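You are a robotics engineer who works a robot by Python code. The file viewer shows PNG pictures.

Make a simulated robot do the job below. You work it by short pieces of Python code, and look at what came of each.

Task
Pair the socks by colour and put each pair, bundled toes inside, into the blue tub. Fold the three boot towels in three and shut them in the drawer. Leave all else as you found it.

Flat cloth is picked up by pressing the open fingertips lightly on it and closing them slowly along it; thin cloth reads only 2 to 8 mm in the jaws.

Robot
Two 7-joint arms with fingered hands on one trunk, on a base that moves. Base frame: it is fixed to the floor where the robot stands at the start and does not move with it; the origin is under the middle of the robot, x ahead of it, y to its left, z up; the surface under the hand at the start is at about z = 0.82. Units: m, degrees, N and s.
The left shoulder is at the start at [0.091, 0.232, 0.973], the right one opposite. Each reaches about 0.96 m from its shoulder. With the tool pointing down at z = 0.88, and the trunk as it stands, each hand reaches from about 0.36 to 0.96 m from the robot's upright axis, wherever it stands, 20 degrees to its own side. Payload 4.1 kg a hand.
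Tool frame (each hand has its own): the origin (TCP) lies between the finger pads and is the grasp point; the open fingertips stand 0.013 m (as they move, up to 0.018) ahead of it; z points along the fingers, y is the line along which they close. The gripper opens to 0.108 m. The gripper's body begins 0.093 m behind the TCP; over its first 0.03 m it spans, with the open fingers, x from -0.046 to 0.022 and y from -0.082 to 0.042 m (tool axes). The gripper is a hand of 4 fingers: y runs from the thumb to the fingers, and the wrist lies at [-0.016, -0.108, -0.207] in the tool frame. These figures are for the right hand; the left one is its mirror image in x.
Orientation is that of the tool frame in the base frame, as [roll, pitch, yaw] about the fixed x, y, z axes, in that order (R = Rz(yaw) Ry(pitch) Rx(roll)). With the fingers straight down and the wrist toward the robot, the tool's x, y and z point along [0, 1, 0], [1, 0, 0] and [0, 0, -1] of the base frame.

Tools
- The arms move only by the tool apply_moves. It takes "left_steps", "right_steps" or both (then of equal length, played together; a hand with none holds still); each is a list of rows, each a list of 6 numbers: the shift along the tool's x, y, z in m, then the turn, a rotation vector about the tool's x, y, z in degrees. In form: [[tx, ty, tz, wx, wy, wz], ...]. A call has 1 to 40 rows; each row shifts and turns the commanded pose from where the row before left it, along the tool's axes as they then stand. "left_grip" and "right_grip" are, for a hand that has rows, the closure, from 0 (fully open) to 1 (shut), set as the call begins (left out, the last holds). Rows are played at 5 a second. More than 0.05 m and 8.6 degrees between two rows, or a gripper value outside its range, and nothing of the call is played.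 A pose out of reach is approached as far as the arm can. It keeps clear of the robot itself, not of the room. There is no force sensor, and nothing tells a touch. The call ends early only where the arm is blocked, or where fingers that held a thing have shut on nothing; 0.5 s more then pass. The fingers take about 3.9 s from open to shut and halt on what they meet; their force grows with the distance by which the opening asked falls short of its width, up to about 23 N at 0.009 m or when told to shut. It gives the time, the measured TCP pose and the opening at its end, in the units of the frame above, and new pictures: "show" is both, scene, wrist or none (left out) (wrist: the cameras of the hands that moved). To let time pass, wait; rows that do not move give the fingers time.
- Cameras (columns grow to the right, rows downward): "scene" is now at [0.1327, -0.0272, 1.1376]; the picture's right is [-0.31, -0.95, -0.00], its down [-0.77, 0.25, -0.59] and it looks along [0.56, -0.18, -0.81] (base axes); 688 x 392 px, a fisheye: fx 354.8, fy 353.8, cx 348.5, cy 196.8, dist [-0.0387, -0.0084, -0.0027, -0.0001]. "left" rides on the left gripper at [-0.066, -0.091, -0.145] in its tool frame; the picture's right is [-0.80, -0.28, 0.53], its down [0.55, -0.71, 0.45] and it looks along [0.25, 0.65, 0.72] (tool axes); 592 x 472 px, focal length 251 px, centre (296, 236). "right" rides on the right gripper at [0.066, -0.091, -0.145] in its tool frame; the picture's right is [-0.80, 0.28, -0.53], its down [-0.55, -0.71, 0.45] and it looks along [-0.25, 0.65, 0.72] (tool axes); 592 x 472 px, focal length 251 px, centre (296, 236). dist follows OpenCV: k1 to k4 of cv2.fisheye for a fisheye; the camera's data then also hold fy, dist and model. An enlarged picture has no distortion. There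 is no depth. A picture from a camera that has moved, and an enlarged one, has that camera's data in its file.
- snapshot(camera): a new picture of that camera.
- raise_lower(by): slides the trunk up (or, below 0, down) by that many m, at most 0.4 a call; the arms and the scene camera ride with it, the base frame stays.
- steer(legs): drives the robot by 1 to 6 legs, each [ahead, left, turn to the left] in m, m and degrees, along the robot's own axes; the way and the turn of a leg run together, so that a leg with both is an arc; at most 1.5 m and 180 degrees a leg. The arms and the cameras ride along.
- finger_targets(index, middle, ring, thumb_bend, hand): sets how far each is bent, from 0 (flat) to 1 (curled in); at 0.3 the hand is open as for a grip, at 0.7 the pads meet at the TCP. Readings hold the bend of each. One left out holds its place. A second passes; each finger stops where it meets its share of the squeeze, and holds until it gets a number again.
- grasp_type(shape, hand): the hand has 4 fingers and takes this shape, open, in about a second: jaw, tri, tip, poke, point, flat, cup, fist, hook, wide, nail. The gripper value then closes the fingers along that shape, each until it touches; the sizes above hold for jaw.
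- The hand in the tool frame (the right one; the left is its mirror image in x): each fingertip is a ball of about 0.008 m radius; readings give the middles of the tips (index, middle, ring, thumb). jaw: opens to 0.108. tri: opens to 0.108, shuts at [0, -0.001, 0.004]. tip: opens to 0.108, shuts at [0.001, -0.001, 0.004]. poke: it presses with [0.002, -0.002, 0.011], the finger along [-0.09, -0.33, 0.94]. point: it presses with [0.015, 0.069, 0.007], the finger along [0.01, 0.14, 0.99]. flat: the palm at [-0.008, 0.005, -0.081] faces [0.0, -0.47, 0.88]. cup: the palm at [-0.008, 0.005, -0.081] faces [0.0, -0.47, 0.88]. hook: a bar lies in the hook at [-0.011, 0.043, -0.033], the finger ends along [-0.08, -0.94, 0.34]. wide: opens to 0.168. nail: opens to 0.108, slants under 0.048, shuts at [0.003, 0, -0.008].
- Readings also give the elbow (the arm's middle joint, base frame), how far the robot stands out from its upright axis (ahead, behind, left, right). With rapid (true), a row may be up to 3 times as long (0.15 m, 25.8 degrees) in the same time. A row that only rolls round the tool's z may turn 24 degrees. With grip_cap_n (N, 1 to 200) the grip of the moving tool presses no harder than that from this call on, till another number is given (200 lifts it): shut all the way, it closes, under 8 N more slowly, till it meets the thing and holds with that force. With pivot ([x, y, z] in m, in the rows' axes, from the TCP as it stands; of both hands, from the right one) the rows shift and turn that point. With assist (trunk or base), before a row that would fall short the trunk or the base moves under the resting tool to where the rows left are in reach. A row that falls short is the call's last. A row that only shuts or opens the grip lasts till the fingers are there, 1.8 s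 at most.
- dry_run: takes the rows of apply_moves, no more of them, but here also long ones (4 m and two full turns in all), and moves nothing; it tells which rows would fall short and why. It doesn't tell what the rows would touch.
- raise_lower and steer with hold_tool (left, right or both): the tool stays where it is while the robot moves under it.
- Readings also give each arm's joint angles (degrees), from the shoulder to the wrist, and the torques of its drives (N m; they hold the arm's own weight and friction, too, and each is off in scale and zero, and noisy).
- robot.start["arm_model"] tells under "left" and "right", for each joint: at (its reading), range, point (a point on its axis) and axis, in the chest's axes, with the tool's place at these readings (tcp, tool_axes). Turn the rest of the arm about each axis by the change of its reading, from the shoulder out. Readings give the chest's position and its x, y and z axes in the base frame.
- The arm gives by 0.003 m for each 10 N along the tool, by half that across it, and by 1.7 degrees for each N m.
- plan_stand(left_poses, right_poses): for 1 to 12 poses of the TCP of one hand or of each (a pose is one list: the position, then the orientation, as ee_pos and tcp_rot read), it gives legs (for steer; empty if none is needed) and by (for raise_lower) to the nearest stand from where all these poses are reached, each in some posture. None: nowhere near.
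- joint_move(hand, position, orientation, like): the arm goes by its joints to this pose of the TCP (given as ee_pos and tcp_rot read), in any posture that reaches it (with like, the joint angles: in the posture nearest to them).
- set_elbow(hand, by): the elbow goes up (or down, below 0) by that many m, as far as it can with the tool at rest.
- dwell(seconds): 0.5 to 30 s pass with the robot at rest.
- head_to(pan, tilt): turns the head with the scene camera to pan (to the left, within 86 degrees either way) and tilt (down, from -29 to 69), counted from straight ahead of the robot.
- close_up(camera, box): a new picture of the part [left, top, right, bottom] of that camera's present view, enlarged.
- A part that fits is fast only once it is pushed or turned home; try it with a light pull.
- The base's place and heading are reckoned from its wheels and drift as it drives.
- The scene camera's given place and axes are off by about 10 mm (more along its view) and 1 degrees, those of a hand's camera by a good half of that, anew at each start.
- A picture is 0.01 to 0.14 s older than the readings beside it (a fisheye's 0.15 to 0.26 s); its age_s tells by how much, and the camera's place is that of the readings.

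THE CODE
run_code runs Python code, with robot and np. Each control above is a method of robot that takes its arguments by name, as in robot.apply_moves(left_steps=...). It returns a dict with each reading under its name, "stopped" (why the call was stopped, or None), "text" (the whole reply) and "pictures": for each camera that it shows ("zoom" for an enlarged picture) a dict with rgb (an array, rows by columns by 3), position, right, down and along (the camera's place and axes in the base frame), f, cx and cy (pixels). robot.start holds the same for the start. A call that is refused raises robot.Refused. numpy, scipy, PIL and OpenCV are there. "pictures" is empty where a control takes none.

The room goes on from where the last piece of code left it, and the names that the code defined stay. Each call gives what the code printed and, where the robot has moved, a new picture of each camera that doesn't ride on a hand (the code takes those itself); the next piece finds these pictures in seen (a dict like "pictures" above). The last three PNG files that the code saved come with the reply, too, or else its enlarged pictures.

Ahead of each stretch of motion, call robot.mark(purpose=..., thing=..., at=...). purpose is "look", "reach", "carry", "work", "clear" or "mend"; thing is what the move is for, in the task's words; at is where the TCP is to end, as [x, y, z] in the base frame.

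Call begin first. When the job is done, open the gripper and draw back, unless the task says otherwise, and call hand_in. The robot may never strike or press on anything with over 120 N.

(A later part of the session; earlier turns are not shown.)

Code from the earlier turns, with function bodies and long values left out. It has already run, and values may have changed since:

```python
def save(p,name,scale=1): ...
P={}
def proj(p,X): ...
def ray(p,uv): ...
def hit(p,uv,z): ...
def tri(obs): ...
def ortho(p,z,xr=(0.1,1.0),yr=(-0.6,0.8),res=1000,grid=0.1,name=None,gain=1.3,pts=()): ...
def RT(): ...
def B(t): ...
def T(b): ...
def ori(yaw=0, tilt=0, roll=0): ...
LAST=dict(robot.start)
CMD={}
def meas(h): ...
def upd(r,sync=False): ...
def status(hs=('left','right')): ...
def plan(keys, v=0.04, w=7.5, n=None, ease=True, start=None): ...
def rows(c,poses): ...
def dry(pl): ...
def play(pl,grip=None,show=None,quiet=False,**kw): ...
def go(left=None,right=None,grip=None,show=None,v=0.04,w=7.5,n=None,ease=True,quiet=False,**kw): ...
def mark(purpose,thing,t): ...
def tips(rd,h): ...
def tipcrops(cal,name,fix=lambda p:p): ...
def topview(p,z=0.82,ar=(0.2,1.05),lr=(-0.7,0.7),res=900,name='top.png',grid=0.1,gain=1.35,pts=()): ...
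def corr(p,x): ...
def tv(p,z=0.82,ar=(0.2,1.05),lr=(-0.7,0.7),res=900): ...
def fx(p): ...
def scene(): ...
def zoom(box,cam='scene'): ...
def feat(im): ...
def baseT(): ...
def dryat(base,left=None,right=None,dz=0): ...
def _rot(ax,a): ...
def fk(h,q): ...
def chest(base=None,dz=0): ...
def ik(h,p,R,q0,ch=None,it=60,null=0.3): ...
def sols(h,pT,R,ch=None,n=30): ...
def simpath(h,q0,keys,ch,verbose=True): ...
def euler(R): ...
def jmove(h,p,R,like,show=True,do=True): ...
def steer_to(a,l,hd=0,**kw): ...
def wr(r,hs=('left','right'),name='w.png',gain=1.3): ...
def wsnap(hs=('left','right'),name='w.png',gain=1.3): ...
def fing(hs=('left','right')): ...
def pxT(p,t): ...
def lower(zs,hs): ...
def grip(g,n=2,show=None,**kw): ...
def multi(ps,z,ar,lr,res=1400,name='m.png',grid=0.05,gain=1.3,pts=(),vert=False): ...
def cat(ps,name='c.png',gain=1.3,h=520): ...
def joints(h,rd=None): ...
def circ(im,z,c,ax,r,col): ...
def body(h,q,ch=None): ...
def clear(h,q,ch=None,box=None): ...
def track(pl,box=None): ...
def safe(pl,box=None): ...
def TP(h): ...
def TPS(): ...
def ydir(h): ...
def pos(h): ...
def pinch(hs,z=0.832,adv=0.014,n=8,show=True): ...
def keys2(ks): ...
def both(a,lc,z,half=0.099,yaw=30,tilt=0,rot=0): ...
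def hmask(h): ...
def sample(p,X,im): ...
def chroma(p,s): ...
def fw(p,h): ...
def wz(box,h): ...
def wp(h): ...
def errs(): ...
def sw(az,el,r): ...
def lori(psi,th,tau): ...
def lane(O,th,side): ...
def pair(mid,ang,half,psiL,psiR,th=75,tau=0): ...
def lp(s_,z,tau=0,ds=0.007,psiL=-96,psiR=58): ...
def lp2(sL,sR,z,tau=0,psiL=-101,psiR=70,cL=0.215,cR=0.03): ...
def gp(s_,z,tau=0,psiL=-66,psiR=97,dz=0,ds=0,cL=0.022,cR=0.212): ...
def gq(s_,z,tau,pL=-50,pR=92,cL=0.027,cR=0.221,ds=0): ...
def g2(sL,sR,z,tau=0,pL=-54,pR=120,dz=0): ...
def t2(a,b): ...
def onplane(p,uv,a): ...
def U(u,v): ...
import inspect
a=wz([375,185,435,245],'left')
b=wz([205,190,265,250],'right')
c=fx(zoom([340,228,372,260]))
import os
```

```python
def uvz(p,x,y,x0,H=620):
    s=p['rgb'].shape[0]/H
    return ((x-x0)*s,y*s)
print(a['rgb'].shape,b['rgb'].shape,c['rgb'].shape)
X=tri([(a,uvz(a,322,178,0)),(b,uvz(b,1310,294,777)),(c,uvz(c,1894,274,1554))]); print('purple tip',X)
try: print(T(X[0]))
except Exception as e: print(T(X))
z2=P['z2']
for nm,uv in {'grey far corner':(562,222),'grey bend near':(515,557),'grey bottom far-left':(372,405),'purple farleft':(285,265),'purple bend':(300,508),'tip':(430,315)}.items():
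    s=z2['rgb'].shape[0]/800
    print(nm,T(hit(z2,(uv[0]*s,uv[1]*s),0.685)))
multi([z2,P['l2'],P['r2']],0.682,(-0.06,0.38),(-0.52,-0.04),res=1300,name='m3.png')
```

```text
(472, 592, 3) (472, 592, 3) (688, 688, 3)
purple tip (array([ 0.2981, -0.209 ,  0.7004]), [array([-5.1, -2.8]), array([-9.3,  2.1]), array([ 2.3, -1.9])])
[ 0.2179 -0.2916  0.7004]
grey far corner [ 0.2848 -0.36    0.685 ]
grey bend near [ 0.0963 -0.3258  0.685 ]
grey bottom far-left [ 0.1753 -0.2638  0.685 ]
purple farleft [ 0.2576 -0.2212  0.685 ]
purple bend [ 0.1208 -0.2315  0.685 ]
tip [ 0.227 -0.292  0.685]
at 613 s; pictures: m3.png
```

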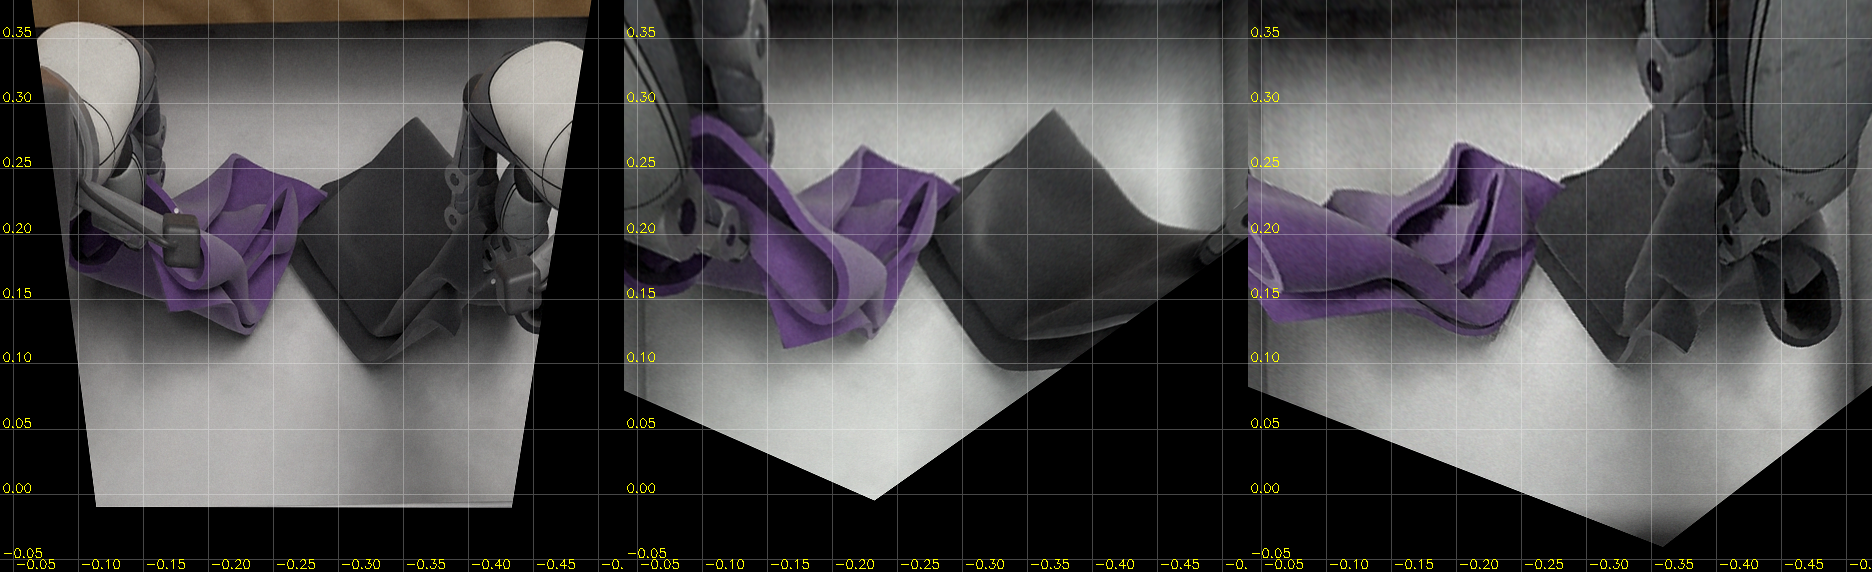

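```python
mark('mend','purple towel',[0.185,-0.195,0.888])
pl=plan({'left':[([0.160,-0.180,0.845],ori(-13,5)),([0.185,-0.195,0.888],ori(-15,5))]},v=0.02)
ok=safe(pl)
if ok:
    r=play(pl)
    errs()
    P['l3']=wp('left');P['r3']=wp('right')
    cat([P['l3'],P['r3']],'w3.png')
    cat([wz([30,0,300,260],'right'),fx(zoom([285,170,425,295]))],'z3.png',gain=1.6,h=700)
```

```text
track left {'shelf': 0.447, 'wall': 0.676} err 0.0 end q [ 65.  43. -86. 105.  26. -58.  82.]
dry: ['every row is in reach'] rows 7
t 614.9 stopped None
  left T [ 0.1841 -0.1951  0.8882] err mm [-0.9 -0.1  0.2] deg 0.3 w 0.0037 elbowT [-0.08  0.15  1.16] q [65.9, 43.4, -87.4, 105.7, 25.8, -58.2, 83.0]
at 615 s; pictures: scene, w3.png, z3.png
```

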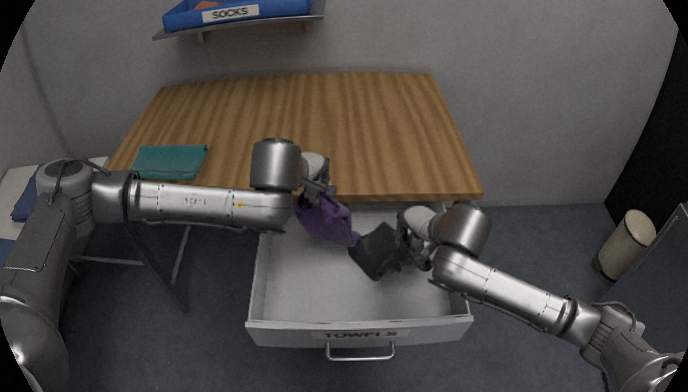

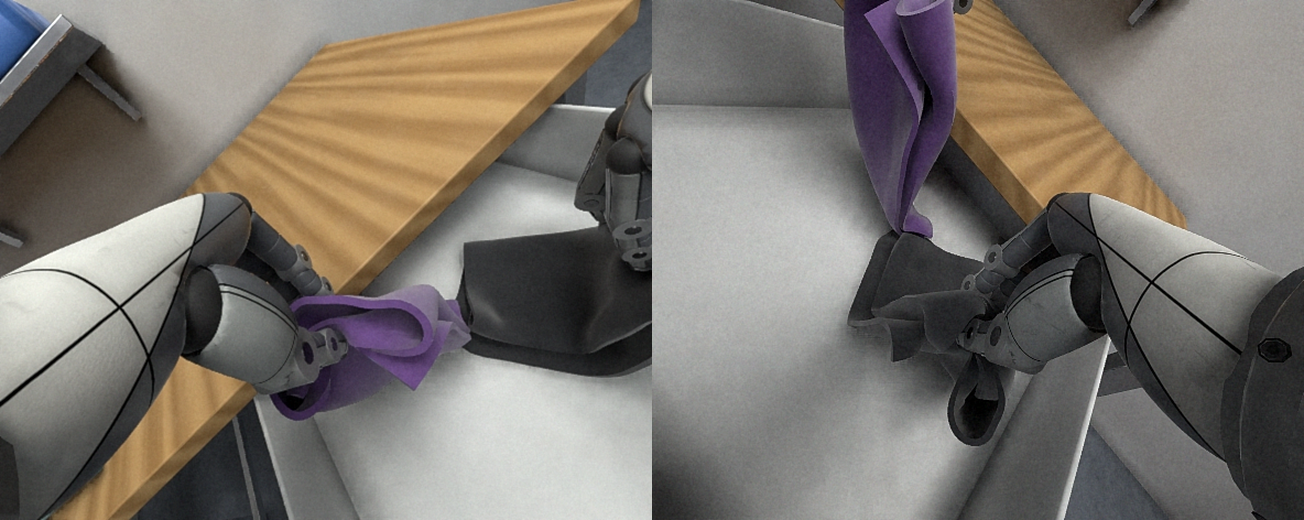

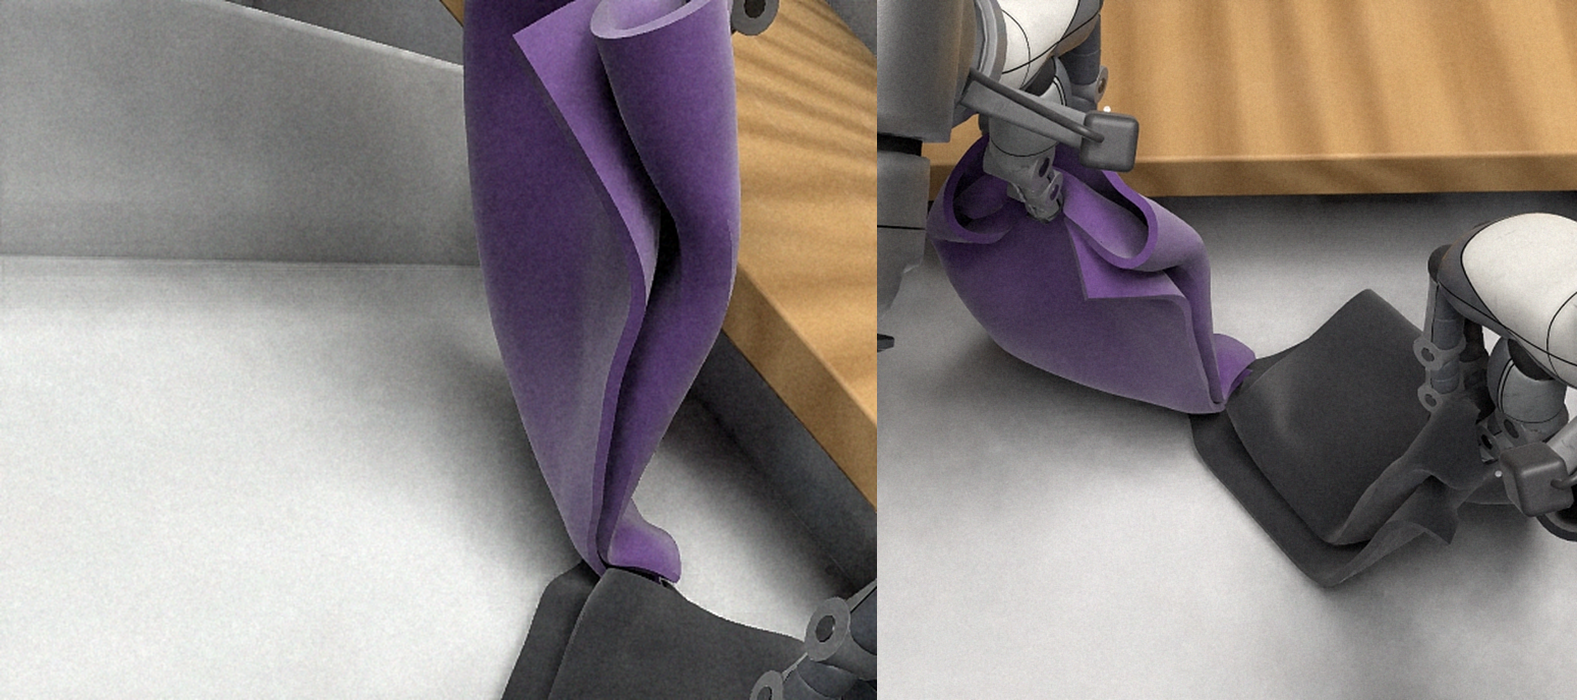

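```python
P['z3']=fx(zoom([285,190,405,290]))
P['rz3']=wz([170,120,290,240],'right')
multi([P['z3'],P['l3'],P['r3']],0.682,(-0.06,0.38),(-0.52,-0.04),res=1300,name='m4.png')
cat([P['rz3'],wz([300,220,450,370],'left')],'z4.png',gain=1.6,h=600)
def handpts(h,p,R):
    sx=1 if h=='right' else -1
    pts=[]
    for x in (-0.046,0.022):
        for y in (-0.082,0.042):
            for z in (-0.093,-0.123): pts.append((x*sx,y,z))
    for x in (-0.04,0.02):
        for y,z in ((-0.045,-0.03),(-0.06,-0.06),(0.05,-0.02),(0.06,-0.06)): pts.append((x*sx,y,z))
    for d in np.array(np.meshgrid([-.02,.02],[-.02,.02],[-.02,.02])).reshape(3,-1).T: pts.append(tuple(np.array([0.066*sx,-0.091,-0.145])+d))
    pts=np.array(pts)
    return np.array([T(B(np.array(p))+R@q) for q in pts])
def clear_drawer(h,p,R):
    Q=handpts(h,p,R)
    def dbox(Q,lo,hi):
        d=np.maximum(np.maximum(np.array(lo)-Q,Q-np.array(hi)),0); return np.linalg.norm(d,axis=1).min()
    return {k:round(float(dbox(Q,*v)),3) for k,v in dict(front=([-0.069,-0.53,0.66],[-0.05,-0.03,0.792]),L=([-0.06,-0.055,0.66],[0.4,-0.04,0.785]),R=([-0.06,-0.523,0.66],[0.4,-0.508,0.785]),table=([0.26,-0.61,0.785],[0.92,0.52,0.82])).items()}
for t in (0,-8,-15):
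    print(t,clear_drawer('left',[0.03,-0.155,0.70],ori(-16,t)),clear_drawer('right',[0.045,-0.42,0.70],ori(30,t)))
print(robot.start['arm_model']['right'])
```

```text
0 {'front': 0.001, 'L': 0.034, 'R': 0.293, 'table': 0.163} {'front': 0.013, 'L': 0.318, 'R': 0.011, 'table': 0.145}
-8 {'front': 0.014, 'L': 0.041, 'R': 0.289, 'table': 0.158} {'front': 0.027, 'L': 0.314, 'R': 0.023, 'table': 0.14}
-15 {'front': 0.028, 'L': 0.048, 'R': 0.285, 'table': 0.148} {'front': 0.041, 'L': 0.311, 'R': 0.032, 'table': 0.129}
{'at': [1.65, 132.56, -1.69, 128.58, 95.12, -35.87, 50.15], 'range': [[-66.0, 170.0], [-23.0, 147.0], [-147.0, 147.0], [2.0, 144.0], [-164.0, 164.0], [-115.0, 115.0], [-172.0, 172.0]], 'point': [[0.0665, -0.1644, 0.0008], [0.0672, -0.238, 0.0009], [0.0655, -0.3225, 0.0786], [0.093, -0.5201, 0.2604], [0.1959, -0.4909, 0.2335], [0.4131, -0.4317, 0.1708], [0.4466, -0.4317, 0.1271]], 'axis': [[-0.0011, -0.955, 0.2967], [-0.9995, -0.0085, -0.0311], [-0.0148, -0.7357, 0.6771], [0.0009, 0.6772, 0.7358], [0.7909, 0.4498, -0.4149], [0.6094, -0.6404, 0.4674], [0.6084, -0.0003, -0.7937]], 'slides': [False, False, False, False, False, False, False], 'tcp': [0.5231, -0.4156, -0.0353], 'tool_axes': [[-0.0002, 1.0, -0.0006], [1.0, 0.0002, 0.0082], [0.0082, -0.0006, -1.0]]}
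at 615 s; pictures: m4.png, z4.png
```

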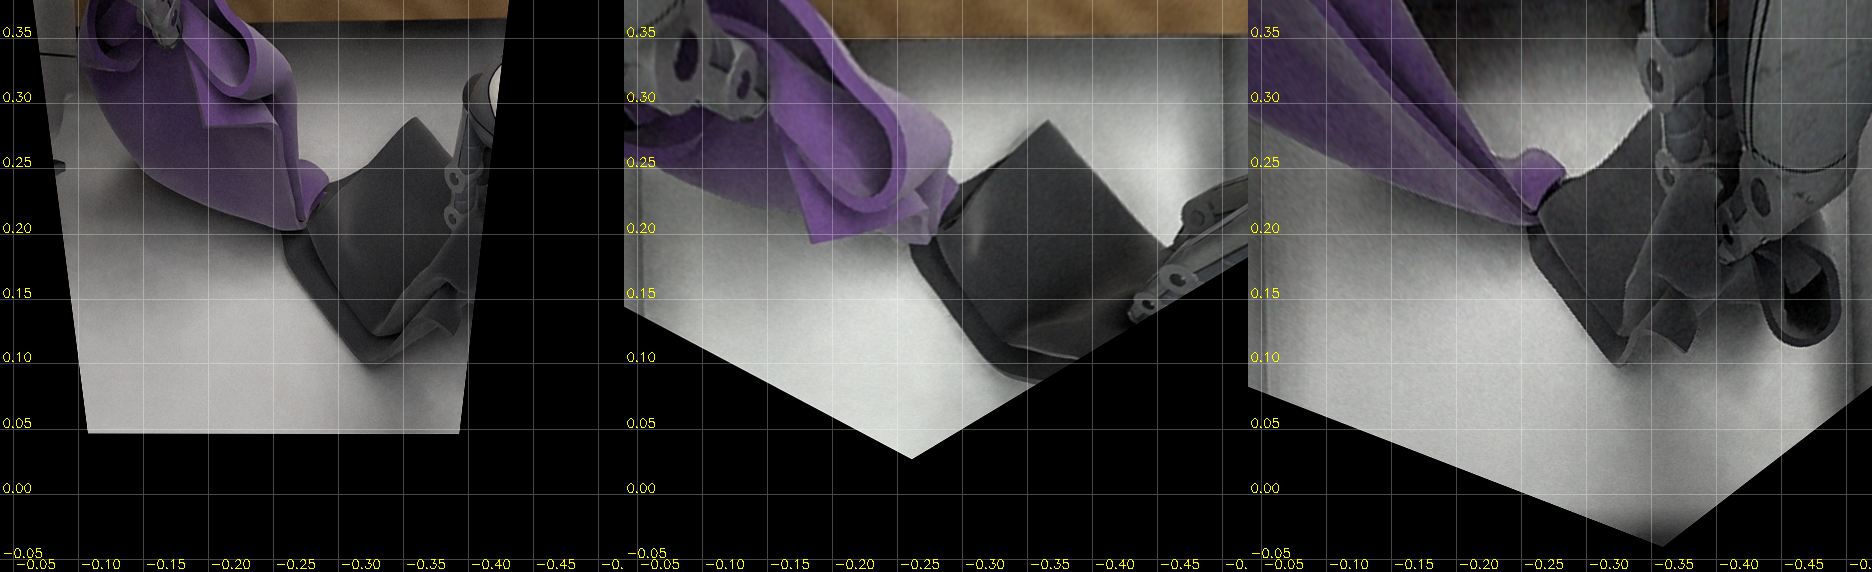

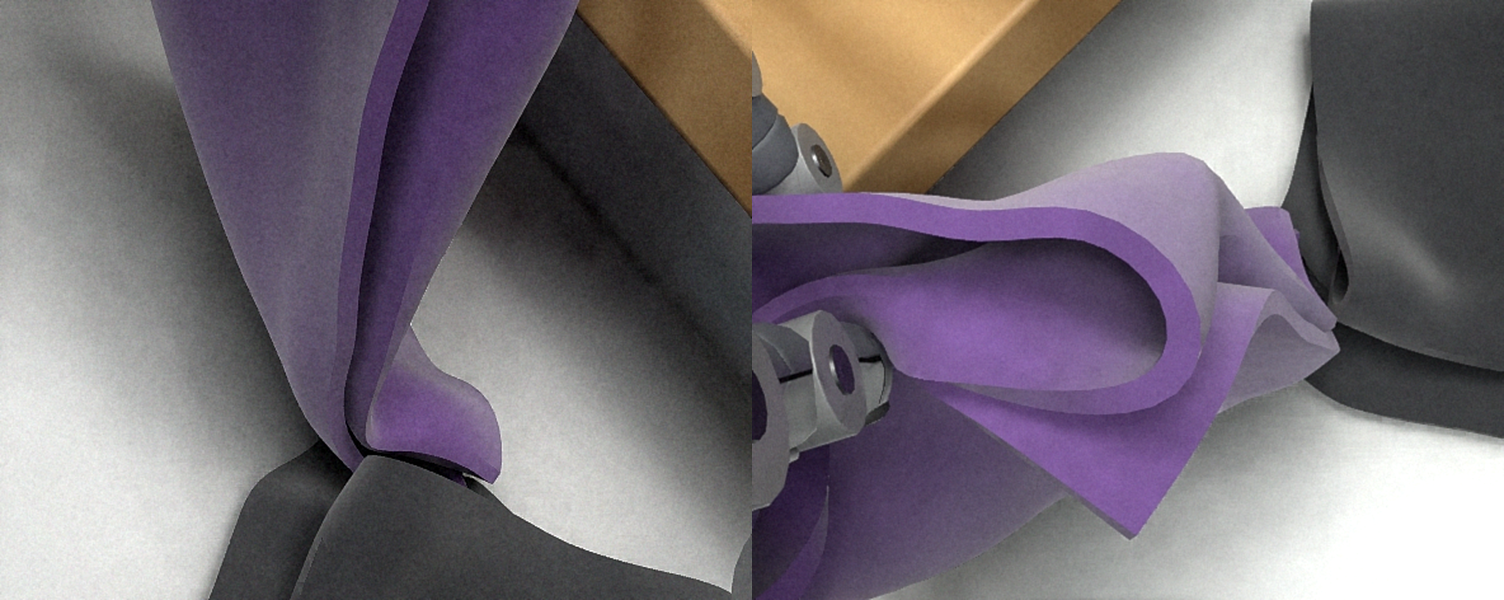

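```python
mark('carry','purple and grey towels',[0.028,-0.15,0.70])
KL=[([0.14,-0.183,0.865],ori(-16,2)),([0.095,-0.169,0.822],ori(-17,-3)),([0.055,-0.157,0.763],ori(-17,-8)),([0.028,-0.150,0.702],ori(-17,-11))]
KR=[([0.108,-0.394,0.790],ori(25,3)),([0.088,-0.402,0.773],ori(27,0)),([0.064,-0.412,0.743],ori(29,-4)),([0.044,-0.420,0.702],ori(30,-8))]
for k in KL: print(clear_drawer('left',*k))
for k in KR: print(clear_drawer('right',*k))
pl=plan({'left':KL,'right':KR},v=0.022)
ok=safe(pl)
if ok:
    r=play(pl)
    errs()
    P['l4']=wp('left');P['r4']=wp('right')
    cat([P['l4'],P['r4']],'w4.png')
    P['z4']=fx(zoom([255,195,455,335]))
    cat([P['z4']],'z5.png',gain=1.4,h=800)
```

```text
{'front': 0.173, 'L': 0.133, 'R': 0.309, 'table': 0.091}
{'front': 0.116, 'L': 0.094, 'R': 0.31, 'table': 0.106}
{'front': 0.061, 'L': 0.054, 'R': 0.305, 'table': 0.128}
{'front': 0.021, 'L': 0.04, 'R': 0.294, 'table': 0.157}
{'front': 0.107, 'L': 0.301, 'R': 0.067, 'table': 0.09}
{'front': 0.086, 'L': 0.306, 'R': 0.053, 'table': 0.101}
{'front': 0.058, 'L': 0.309, 'R': 0.04, 'table': 0.121}
{'front': 0.027, 'L': 0.314, 'R': 0.025, 'table': 0.141}
track left {'shelf': 0.458, 'wall': 0.687} err 0.0 end q [ 49.  42. -95. 106.  20. -57.  83.]
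track right {'shelf': 0.569, 'wall': 0.742} err 0.0 end q [ 23.  40. -58. 105.  23. -58.  36.]
dry: ['every row is in reach'] rows 13
t 618.2 stopped None
  left T [ 0.026  -0.1497  0.7047] err mm [-2.   0.3  2.7] deg 0.2 w 0.0003 elbowT [-0.14  0.18  1.07] q [49.7, 42.9, -95.8, 106.8, 19.5, -56.4, 83.8]
  right T [ 0.0434 -0.4182  0.705 ] err mm [-0.6  1.8  3. ] deg 0.4 w 0.0 elbowT [-0.25 -0.72  0.97] q [22.1, 40.1, -57.4, 106.3, 22.7, -58.5, 36.2]
at 618 s; pictures: scene, w4.png, z5.png
```

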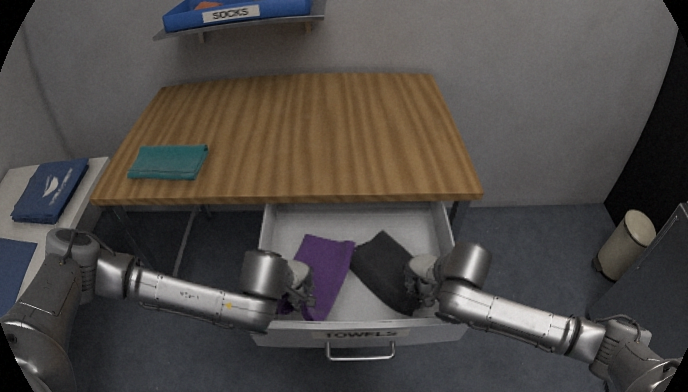

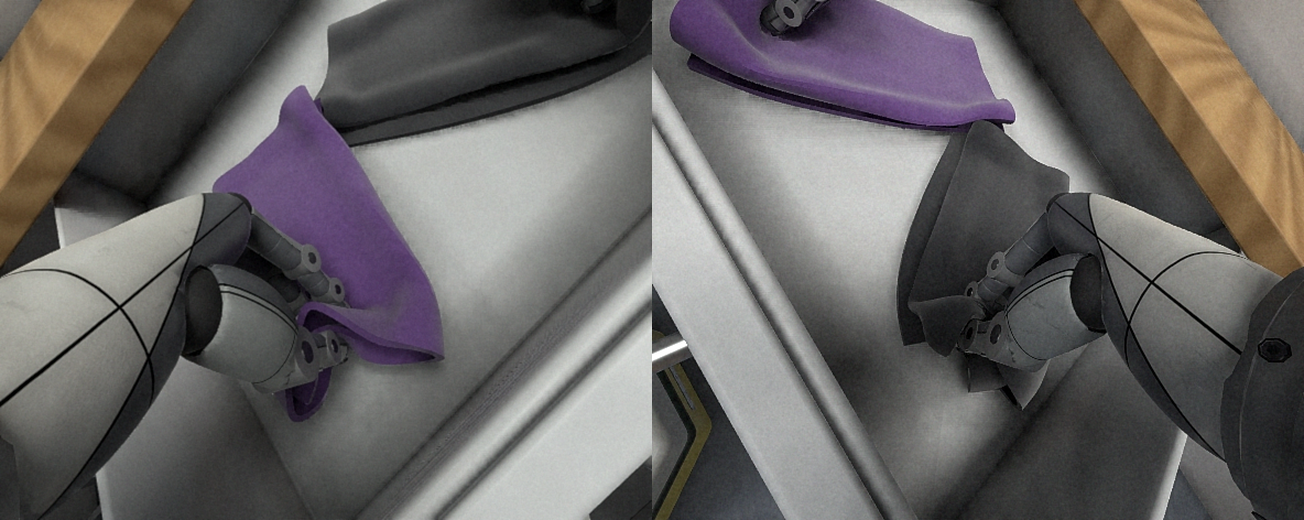

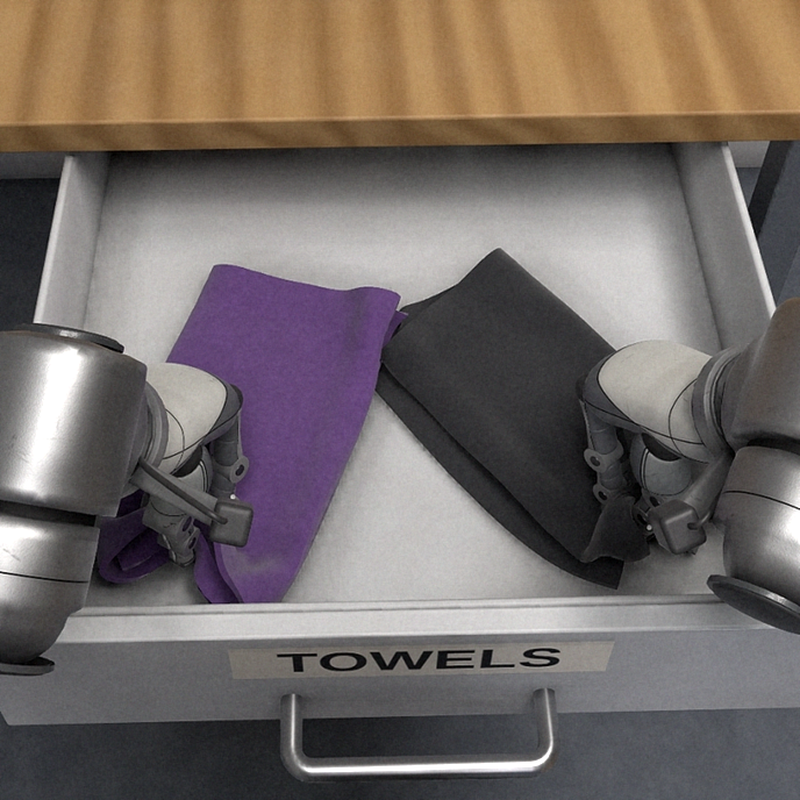

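```python
KL=[([0.015,-0.146,0.703],ori(-17,-16)),([0.004,-0.143,0.706],ori(-17,-21))]
KR=[([0.033,-0.426,0.703],ori(30,-12)),([0.022,-0.432,0.706],ori(30,-17))]
for k in KL: print(clear_drawer('left',*k))
for k in KR: print(clear_drawer('right',*k))
KL2=[([0.004,-0.143,0.74],ori(-17,-19)),([0.03,-0.14,0.83],ori(-15,-8))]
KR2=[([0.022,-0.432,0.74],ori(30,-15)),([0.04,-0.425,0.83],ori(22,-6))]
for k in KL2: print(clear_drawer('left',*k))
for k in KR2: print(clear_drawer('right',*k))
pl=plan({'left':KL,'right':KR},n=6)
ok=safe(pl)
if ok:
    mark('clear','purple and grey towels',[0.03,-0.14,0.83])
    r=play(pl,grip={'left':0.6,'right':0.6})
    cat([wp('left'),wp('right')],'w5.png')
    cat([wz([220,230,460,430],'left'),wz([180,220,400,420],'right')],'w6.png',gain=1.6)
```

```text
{'front': 0.02, 'L': 0.041, 'R': 0.295, 'table': 0.161}
{'front': 0.015, 'L': 0.04, 'R': 0.296, 'table': 0.163}
{'front': 0.027, 'L': 0.318, 'R': 0.024, 'table': 0.146}
{'front': 0.028, 'L': 0.321, 'R': 0.021, 'table': 0.149}
{'front': 0.017, 'L': 0.04, 'R': 0.306, 'table': 0.168}
{'front': 0.082, 'L': 0.083, 'R': 0.34, 'table': 0.166}
{'front': 0.031, 'L': 0.323, 'R': 0.024, 'table': 0.154}
{'front': 0.085, 'L': 0.337, 'R': 0.085, 'table': 0.157}
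track left {'shelf': 0.649, 'wall': 0.821} err 0.0 end q [ 53.  42. -97. 107.  34. -59.  78.]
track right {'shelf': 0.668, 'wall': 0.81} err 0.0 end q [ 26.  41. -59. 107.  31. -67.  35.]
dry: ['every row is in reach'] rows 6
t 619.9 stopped None
  left T [ 0.0041 -0.1431  0.7108] err mm [ 0.1 -0.1  4.8] deg 0.8 w 0.0469 elbowT [-0.12  0.17  1.09] q [54.6, 43.1, -98.0, 109.0, 33.3, -58.3, 80.0]
  right T [ 0.0225 -0.4303  0.7097] err mm [0.5 1.7 3.7] deg 0.8 w 0.0469 elbowT [-0.24 -0.72  0.98] q [25.2, 41.3, -58.8, 108.3, 30.2, -67.3, 35.7]
at 620 s; pictures: scene, w5.png, w6.png
```

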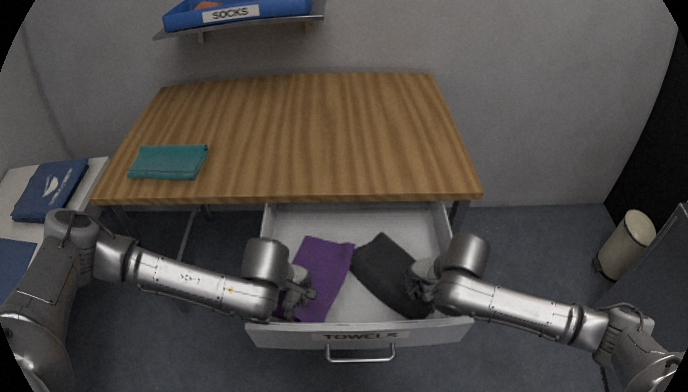

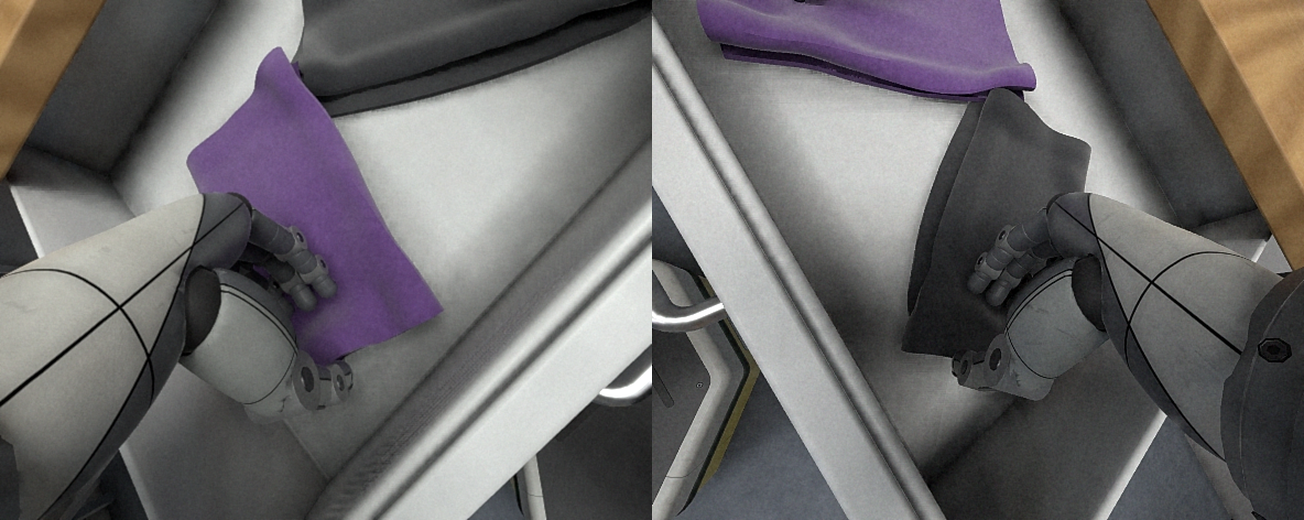

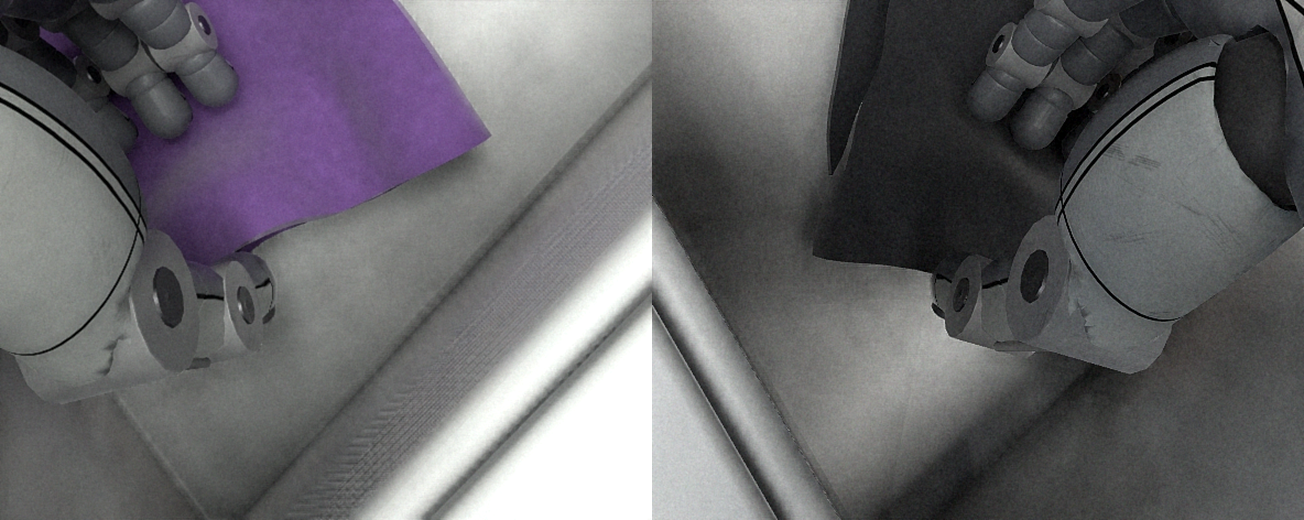

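```python
P['tz']=fx(zoom([115,125,225,200]))
multi([P['tz']],0.832,(0.24,0.56),(0.08,0.48),res=1800,name='m5.png')
print(baseT())
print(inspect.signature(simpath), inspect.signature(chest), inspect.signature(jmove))
print({k:v for k,v in LAST.items() if k not in('pictures','text')}.keys())
print(LAST['text'][:3000])
KL=[([0.004,-0.143,0.745],ori(-17,-19)),([0.04,-0.135,0.84],ori(-30,-8)),([0.12,-0.08,0.92],ori(-60,2)),([0.19,-0.03,0.95],ori(-90,7))]
KR=[([0.022,-0.432,0.745],ori(30,-15)),([0.05,-0.42,0.84],ori(40,-6)),([0.12,-0.36,0.92],ori(65,2)),([0.19,-0.29,0.95],ori(90,7))]
pl=plan({'left':KL,'right':KR},v=0.035)
print(safe(pl))
```

```text
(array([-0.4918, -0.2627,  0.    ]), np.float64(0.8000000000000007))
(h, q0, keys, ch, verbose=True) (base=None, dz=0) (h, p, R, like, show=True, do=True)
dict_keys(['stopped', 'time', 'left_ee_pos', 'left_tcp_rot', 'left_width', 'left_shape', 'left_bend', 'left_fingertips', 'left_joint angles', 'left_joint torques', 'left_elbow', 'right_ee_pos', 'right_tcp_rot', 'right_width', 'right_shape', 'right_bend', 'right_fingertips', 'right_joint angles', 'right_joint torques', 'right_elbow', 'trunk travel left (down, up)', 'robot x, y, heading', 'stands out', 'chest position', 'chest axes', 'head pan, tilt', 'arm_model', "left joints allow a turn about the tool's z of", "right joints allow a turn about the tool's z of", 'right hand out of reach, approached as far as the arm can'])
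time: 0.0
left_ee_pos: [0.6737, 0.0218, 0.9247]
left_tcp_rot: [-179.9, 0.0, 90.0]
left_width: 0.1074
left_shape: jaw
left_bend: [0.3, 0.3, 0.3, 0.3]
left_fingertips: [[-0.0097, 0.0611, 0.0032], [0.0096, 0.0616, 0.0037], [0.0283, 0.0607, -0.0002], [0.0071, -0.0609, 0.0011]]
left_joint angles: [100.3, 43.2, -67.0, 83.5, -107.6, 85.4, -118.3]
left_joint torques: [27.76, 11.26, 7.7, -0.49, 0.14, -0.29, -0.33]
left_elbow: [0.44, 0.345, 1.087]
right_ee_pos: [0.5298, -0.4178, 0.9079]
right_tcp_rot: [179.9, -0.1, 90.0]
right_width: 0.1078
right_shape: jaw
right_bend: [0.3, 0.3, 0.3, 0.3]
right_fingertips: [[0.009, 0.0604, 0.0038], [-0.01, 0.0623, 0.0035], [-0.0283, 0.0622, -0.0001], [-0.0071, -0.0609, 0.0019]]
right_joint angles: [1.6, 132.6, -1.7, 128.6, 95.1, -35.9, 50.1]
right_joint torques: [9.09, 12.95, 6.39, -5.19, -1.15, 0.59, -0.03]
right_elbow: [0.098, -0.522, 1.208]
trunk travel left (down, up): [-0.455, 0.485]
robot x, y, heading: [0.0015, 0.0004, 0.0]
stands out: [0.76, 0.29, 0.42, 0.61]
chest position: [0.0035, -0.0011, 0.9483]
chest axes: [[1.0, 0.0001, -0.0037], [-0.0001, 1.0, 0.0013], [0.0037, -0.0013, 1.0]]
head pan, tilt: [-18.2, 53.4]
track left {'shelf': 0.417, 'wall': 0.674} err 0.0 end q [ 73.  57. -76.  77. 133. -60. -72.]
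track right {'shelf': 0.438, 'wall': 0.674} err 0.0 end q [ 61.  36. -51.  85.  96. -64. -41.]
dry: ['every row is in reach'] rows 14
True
at 620 s; pictures: scene, m5.png
```

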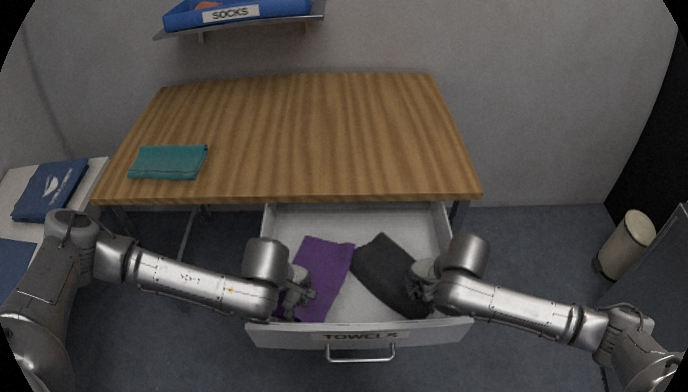

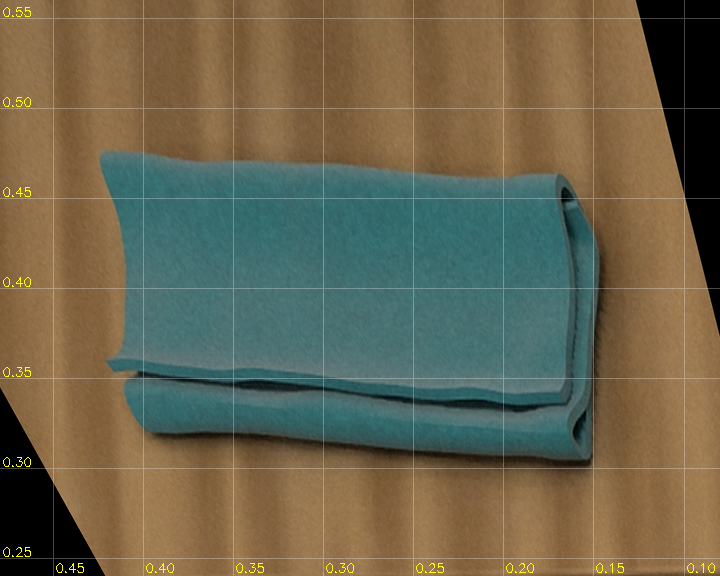

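```python
for k in KL[:2]: print(clear_drawer('left',*k))
for k in KR[:2]: print(clear_drawer('right',*k))
mark('clear','purple and grey towels',[0.19,-0.03,0.95])
r=play(pl)
P['z6']=fx(zoom([255,195,455,335]))
cat([P['z6']],'z6.png',gain=1.4,h=800)
cat([wp('left'),wp('right')],'w7.png')
print(r.get('stands out'), r.get('trunk travel left (down, up)'))
```

```text
{'front': 0.017, 'L': 0.04, 'R': 0.308, 'table': 0.169}
{'front': 0.095, 'L': 0.094, 'R': 0.336, 'table': 0.158}
{'front': 0.031, 'L': 0.323, 'R': 0.024, 'table': 0.154}
{'front': 0.099, 'L': 0.324, 'R': 0.095, 'table': 0.149}
t 624.5 stopped None
  left T [ 0.1902 -0.0293  0.9511] err mm [0.2 0.7 1.1] deg 0.2 w 0.0425 elbowT [-0.1   0.21  1.25] q [74.4, 57.9, -78.3, 78.3, 134.7, -58.5, -72.3]
  right T [ 0.1894 -0.2888  0.9512] err mm [-0.6  1.2  1.2] deg 0.2 w 0.0432 elbowT [-0.06 -0.64  1.13] q [60.4, 36.4, -50.2, 86.8, 94.9, -64.4, -39.4]
[0.75, 0.29, 0.55, 0.46] [-0.753, 0.187]
at 625 s; pictures: scene, z6.png, w7.png
```

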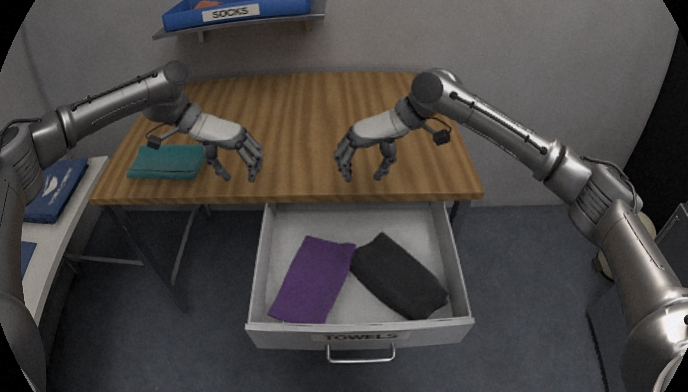

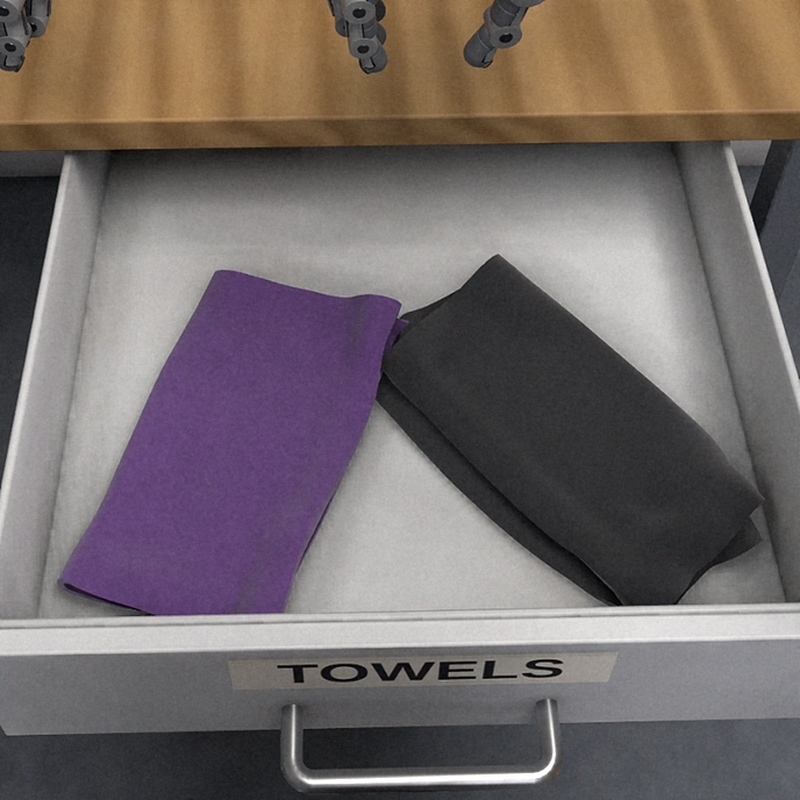

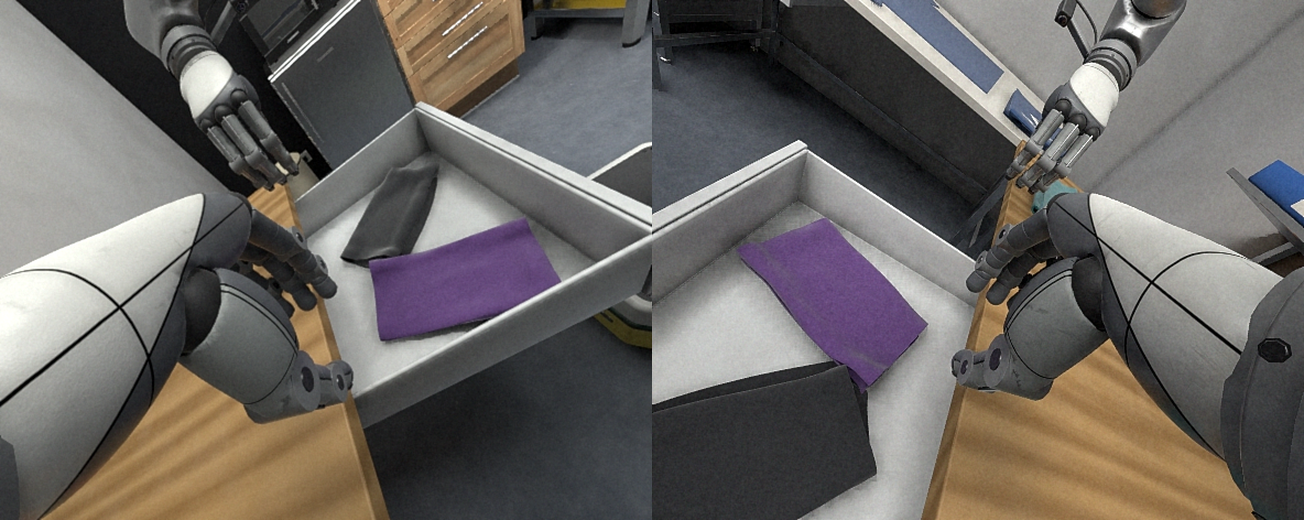

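```python
mark('reach','teal towel',[0.36,0.40,0.95])
r=steer_to(-0.33,0.16,0)
print(baseT()); status()
print(CMD['left'][0],meas('left')[0])
P['l5']=wp('left');P['r5']=wp('right');P['s5']=scene()
cat([P['l5'],P['r5']],'w8.png')
```

```text
base (array([-0.3289,  0.1648,  0.    ]), np.float64(0.9000000000000021)) None
(array([-0.3289,  0.1648,  0.    ]), np.float64(0.9000000000000021))
t 627.9 stopped None
  left T [0.3515 0.4021 0.9508] err mm [0. 0. 0.] deg 0.0 w 0.0425 elbowT [0.06 0.65 1.25] q [74.4, 58.0, -78.3, 78.5, 134.6, -58.4, -72.2]
  right T [0.3523 0.1426 0.9513] err mm [0. 0. 0.] deg 0.0 w 0.0432 elbowT [ 0.1  -0.21  1.13] q [60.4, 36.4, -50.2, 86.8, 94.9, -64.4, -39.4]
[0.2083 0.4918 0.9508] [0.2083 0.4918 0.9508]
at 628 s; pictures: scene, w8.png
```

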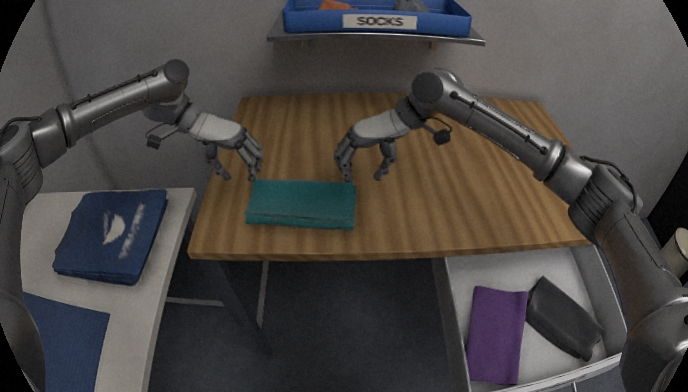

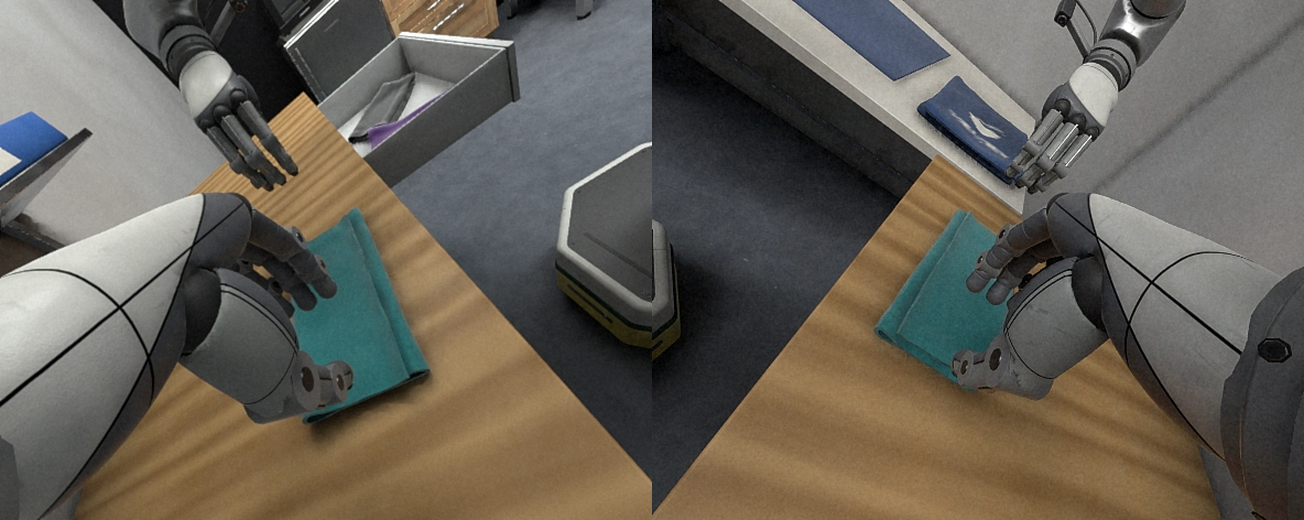

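```python
P['tz2']=fx(zoom([235,150,370,250]))
P['lz']=wz([240,170,440,400],'left'); P['rz']=wz([170,170,370,400],'right')
multi([P['tz2'],P['lz'],P['rz']],0.828,(0.27,0.52),(0.10,0.46),res=1800,name='m6.png',vert=False)
cat([P['lz'],P['rz']],'w9.png',gain=1.5,h=600)
```

```text
at 628 s; pictures: m6.png, w9.png
```

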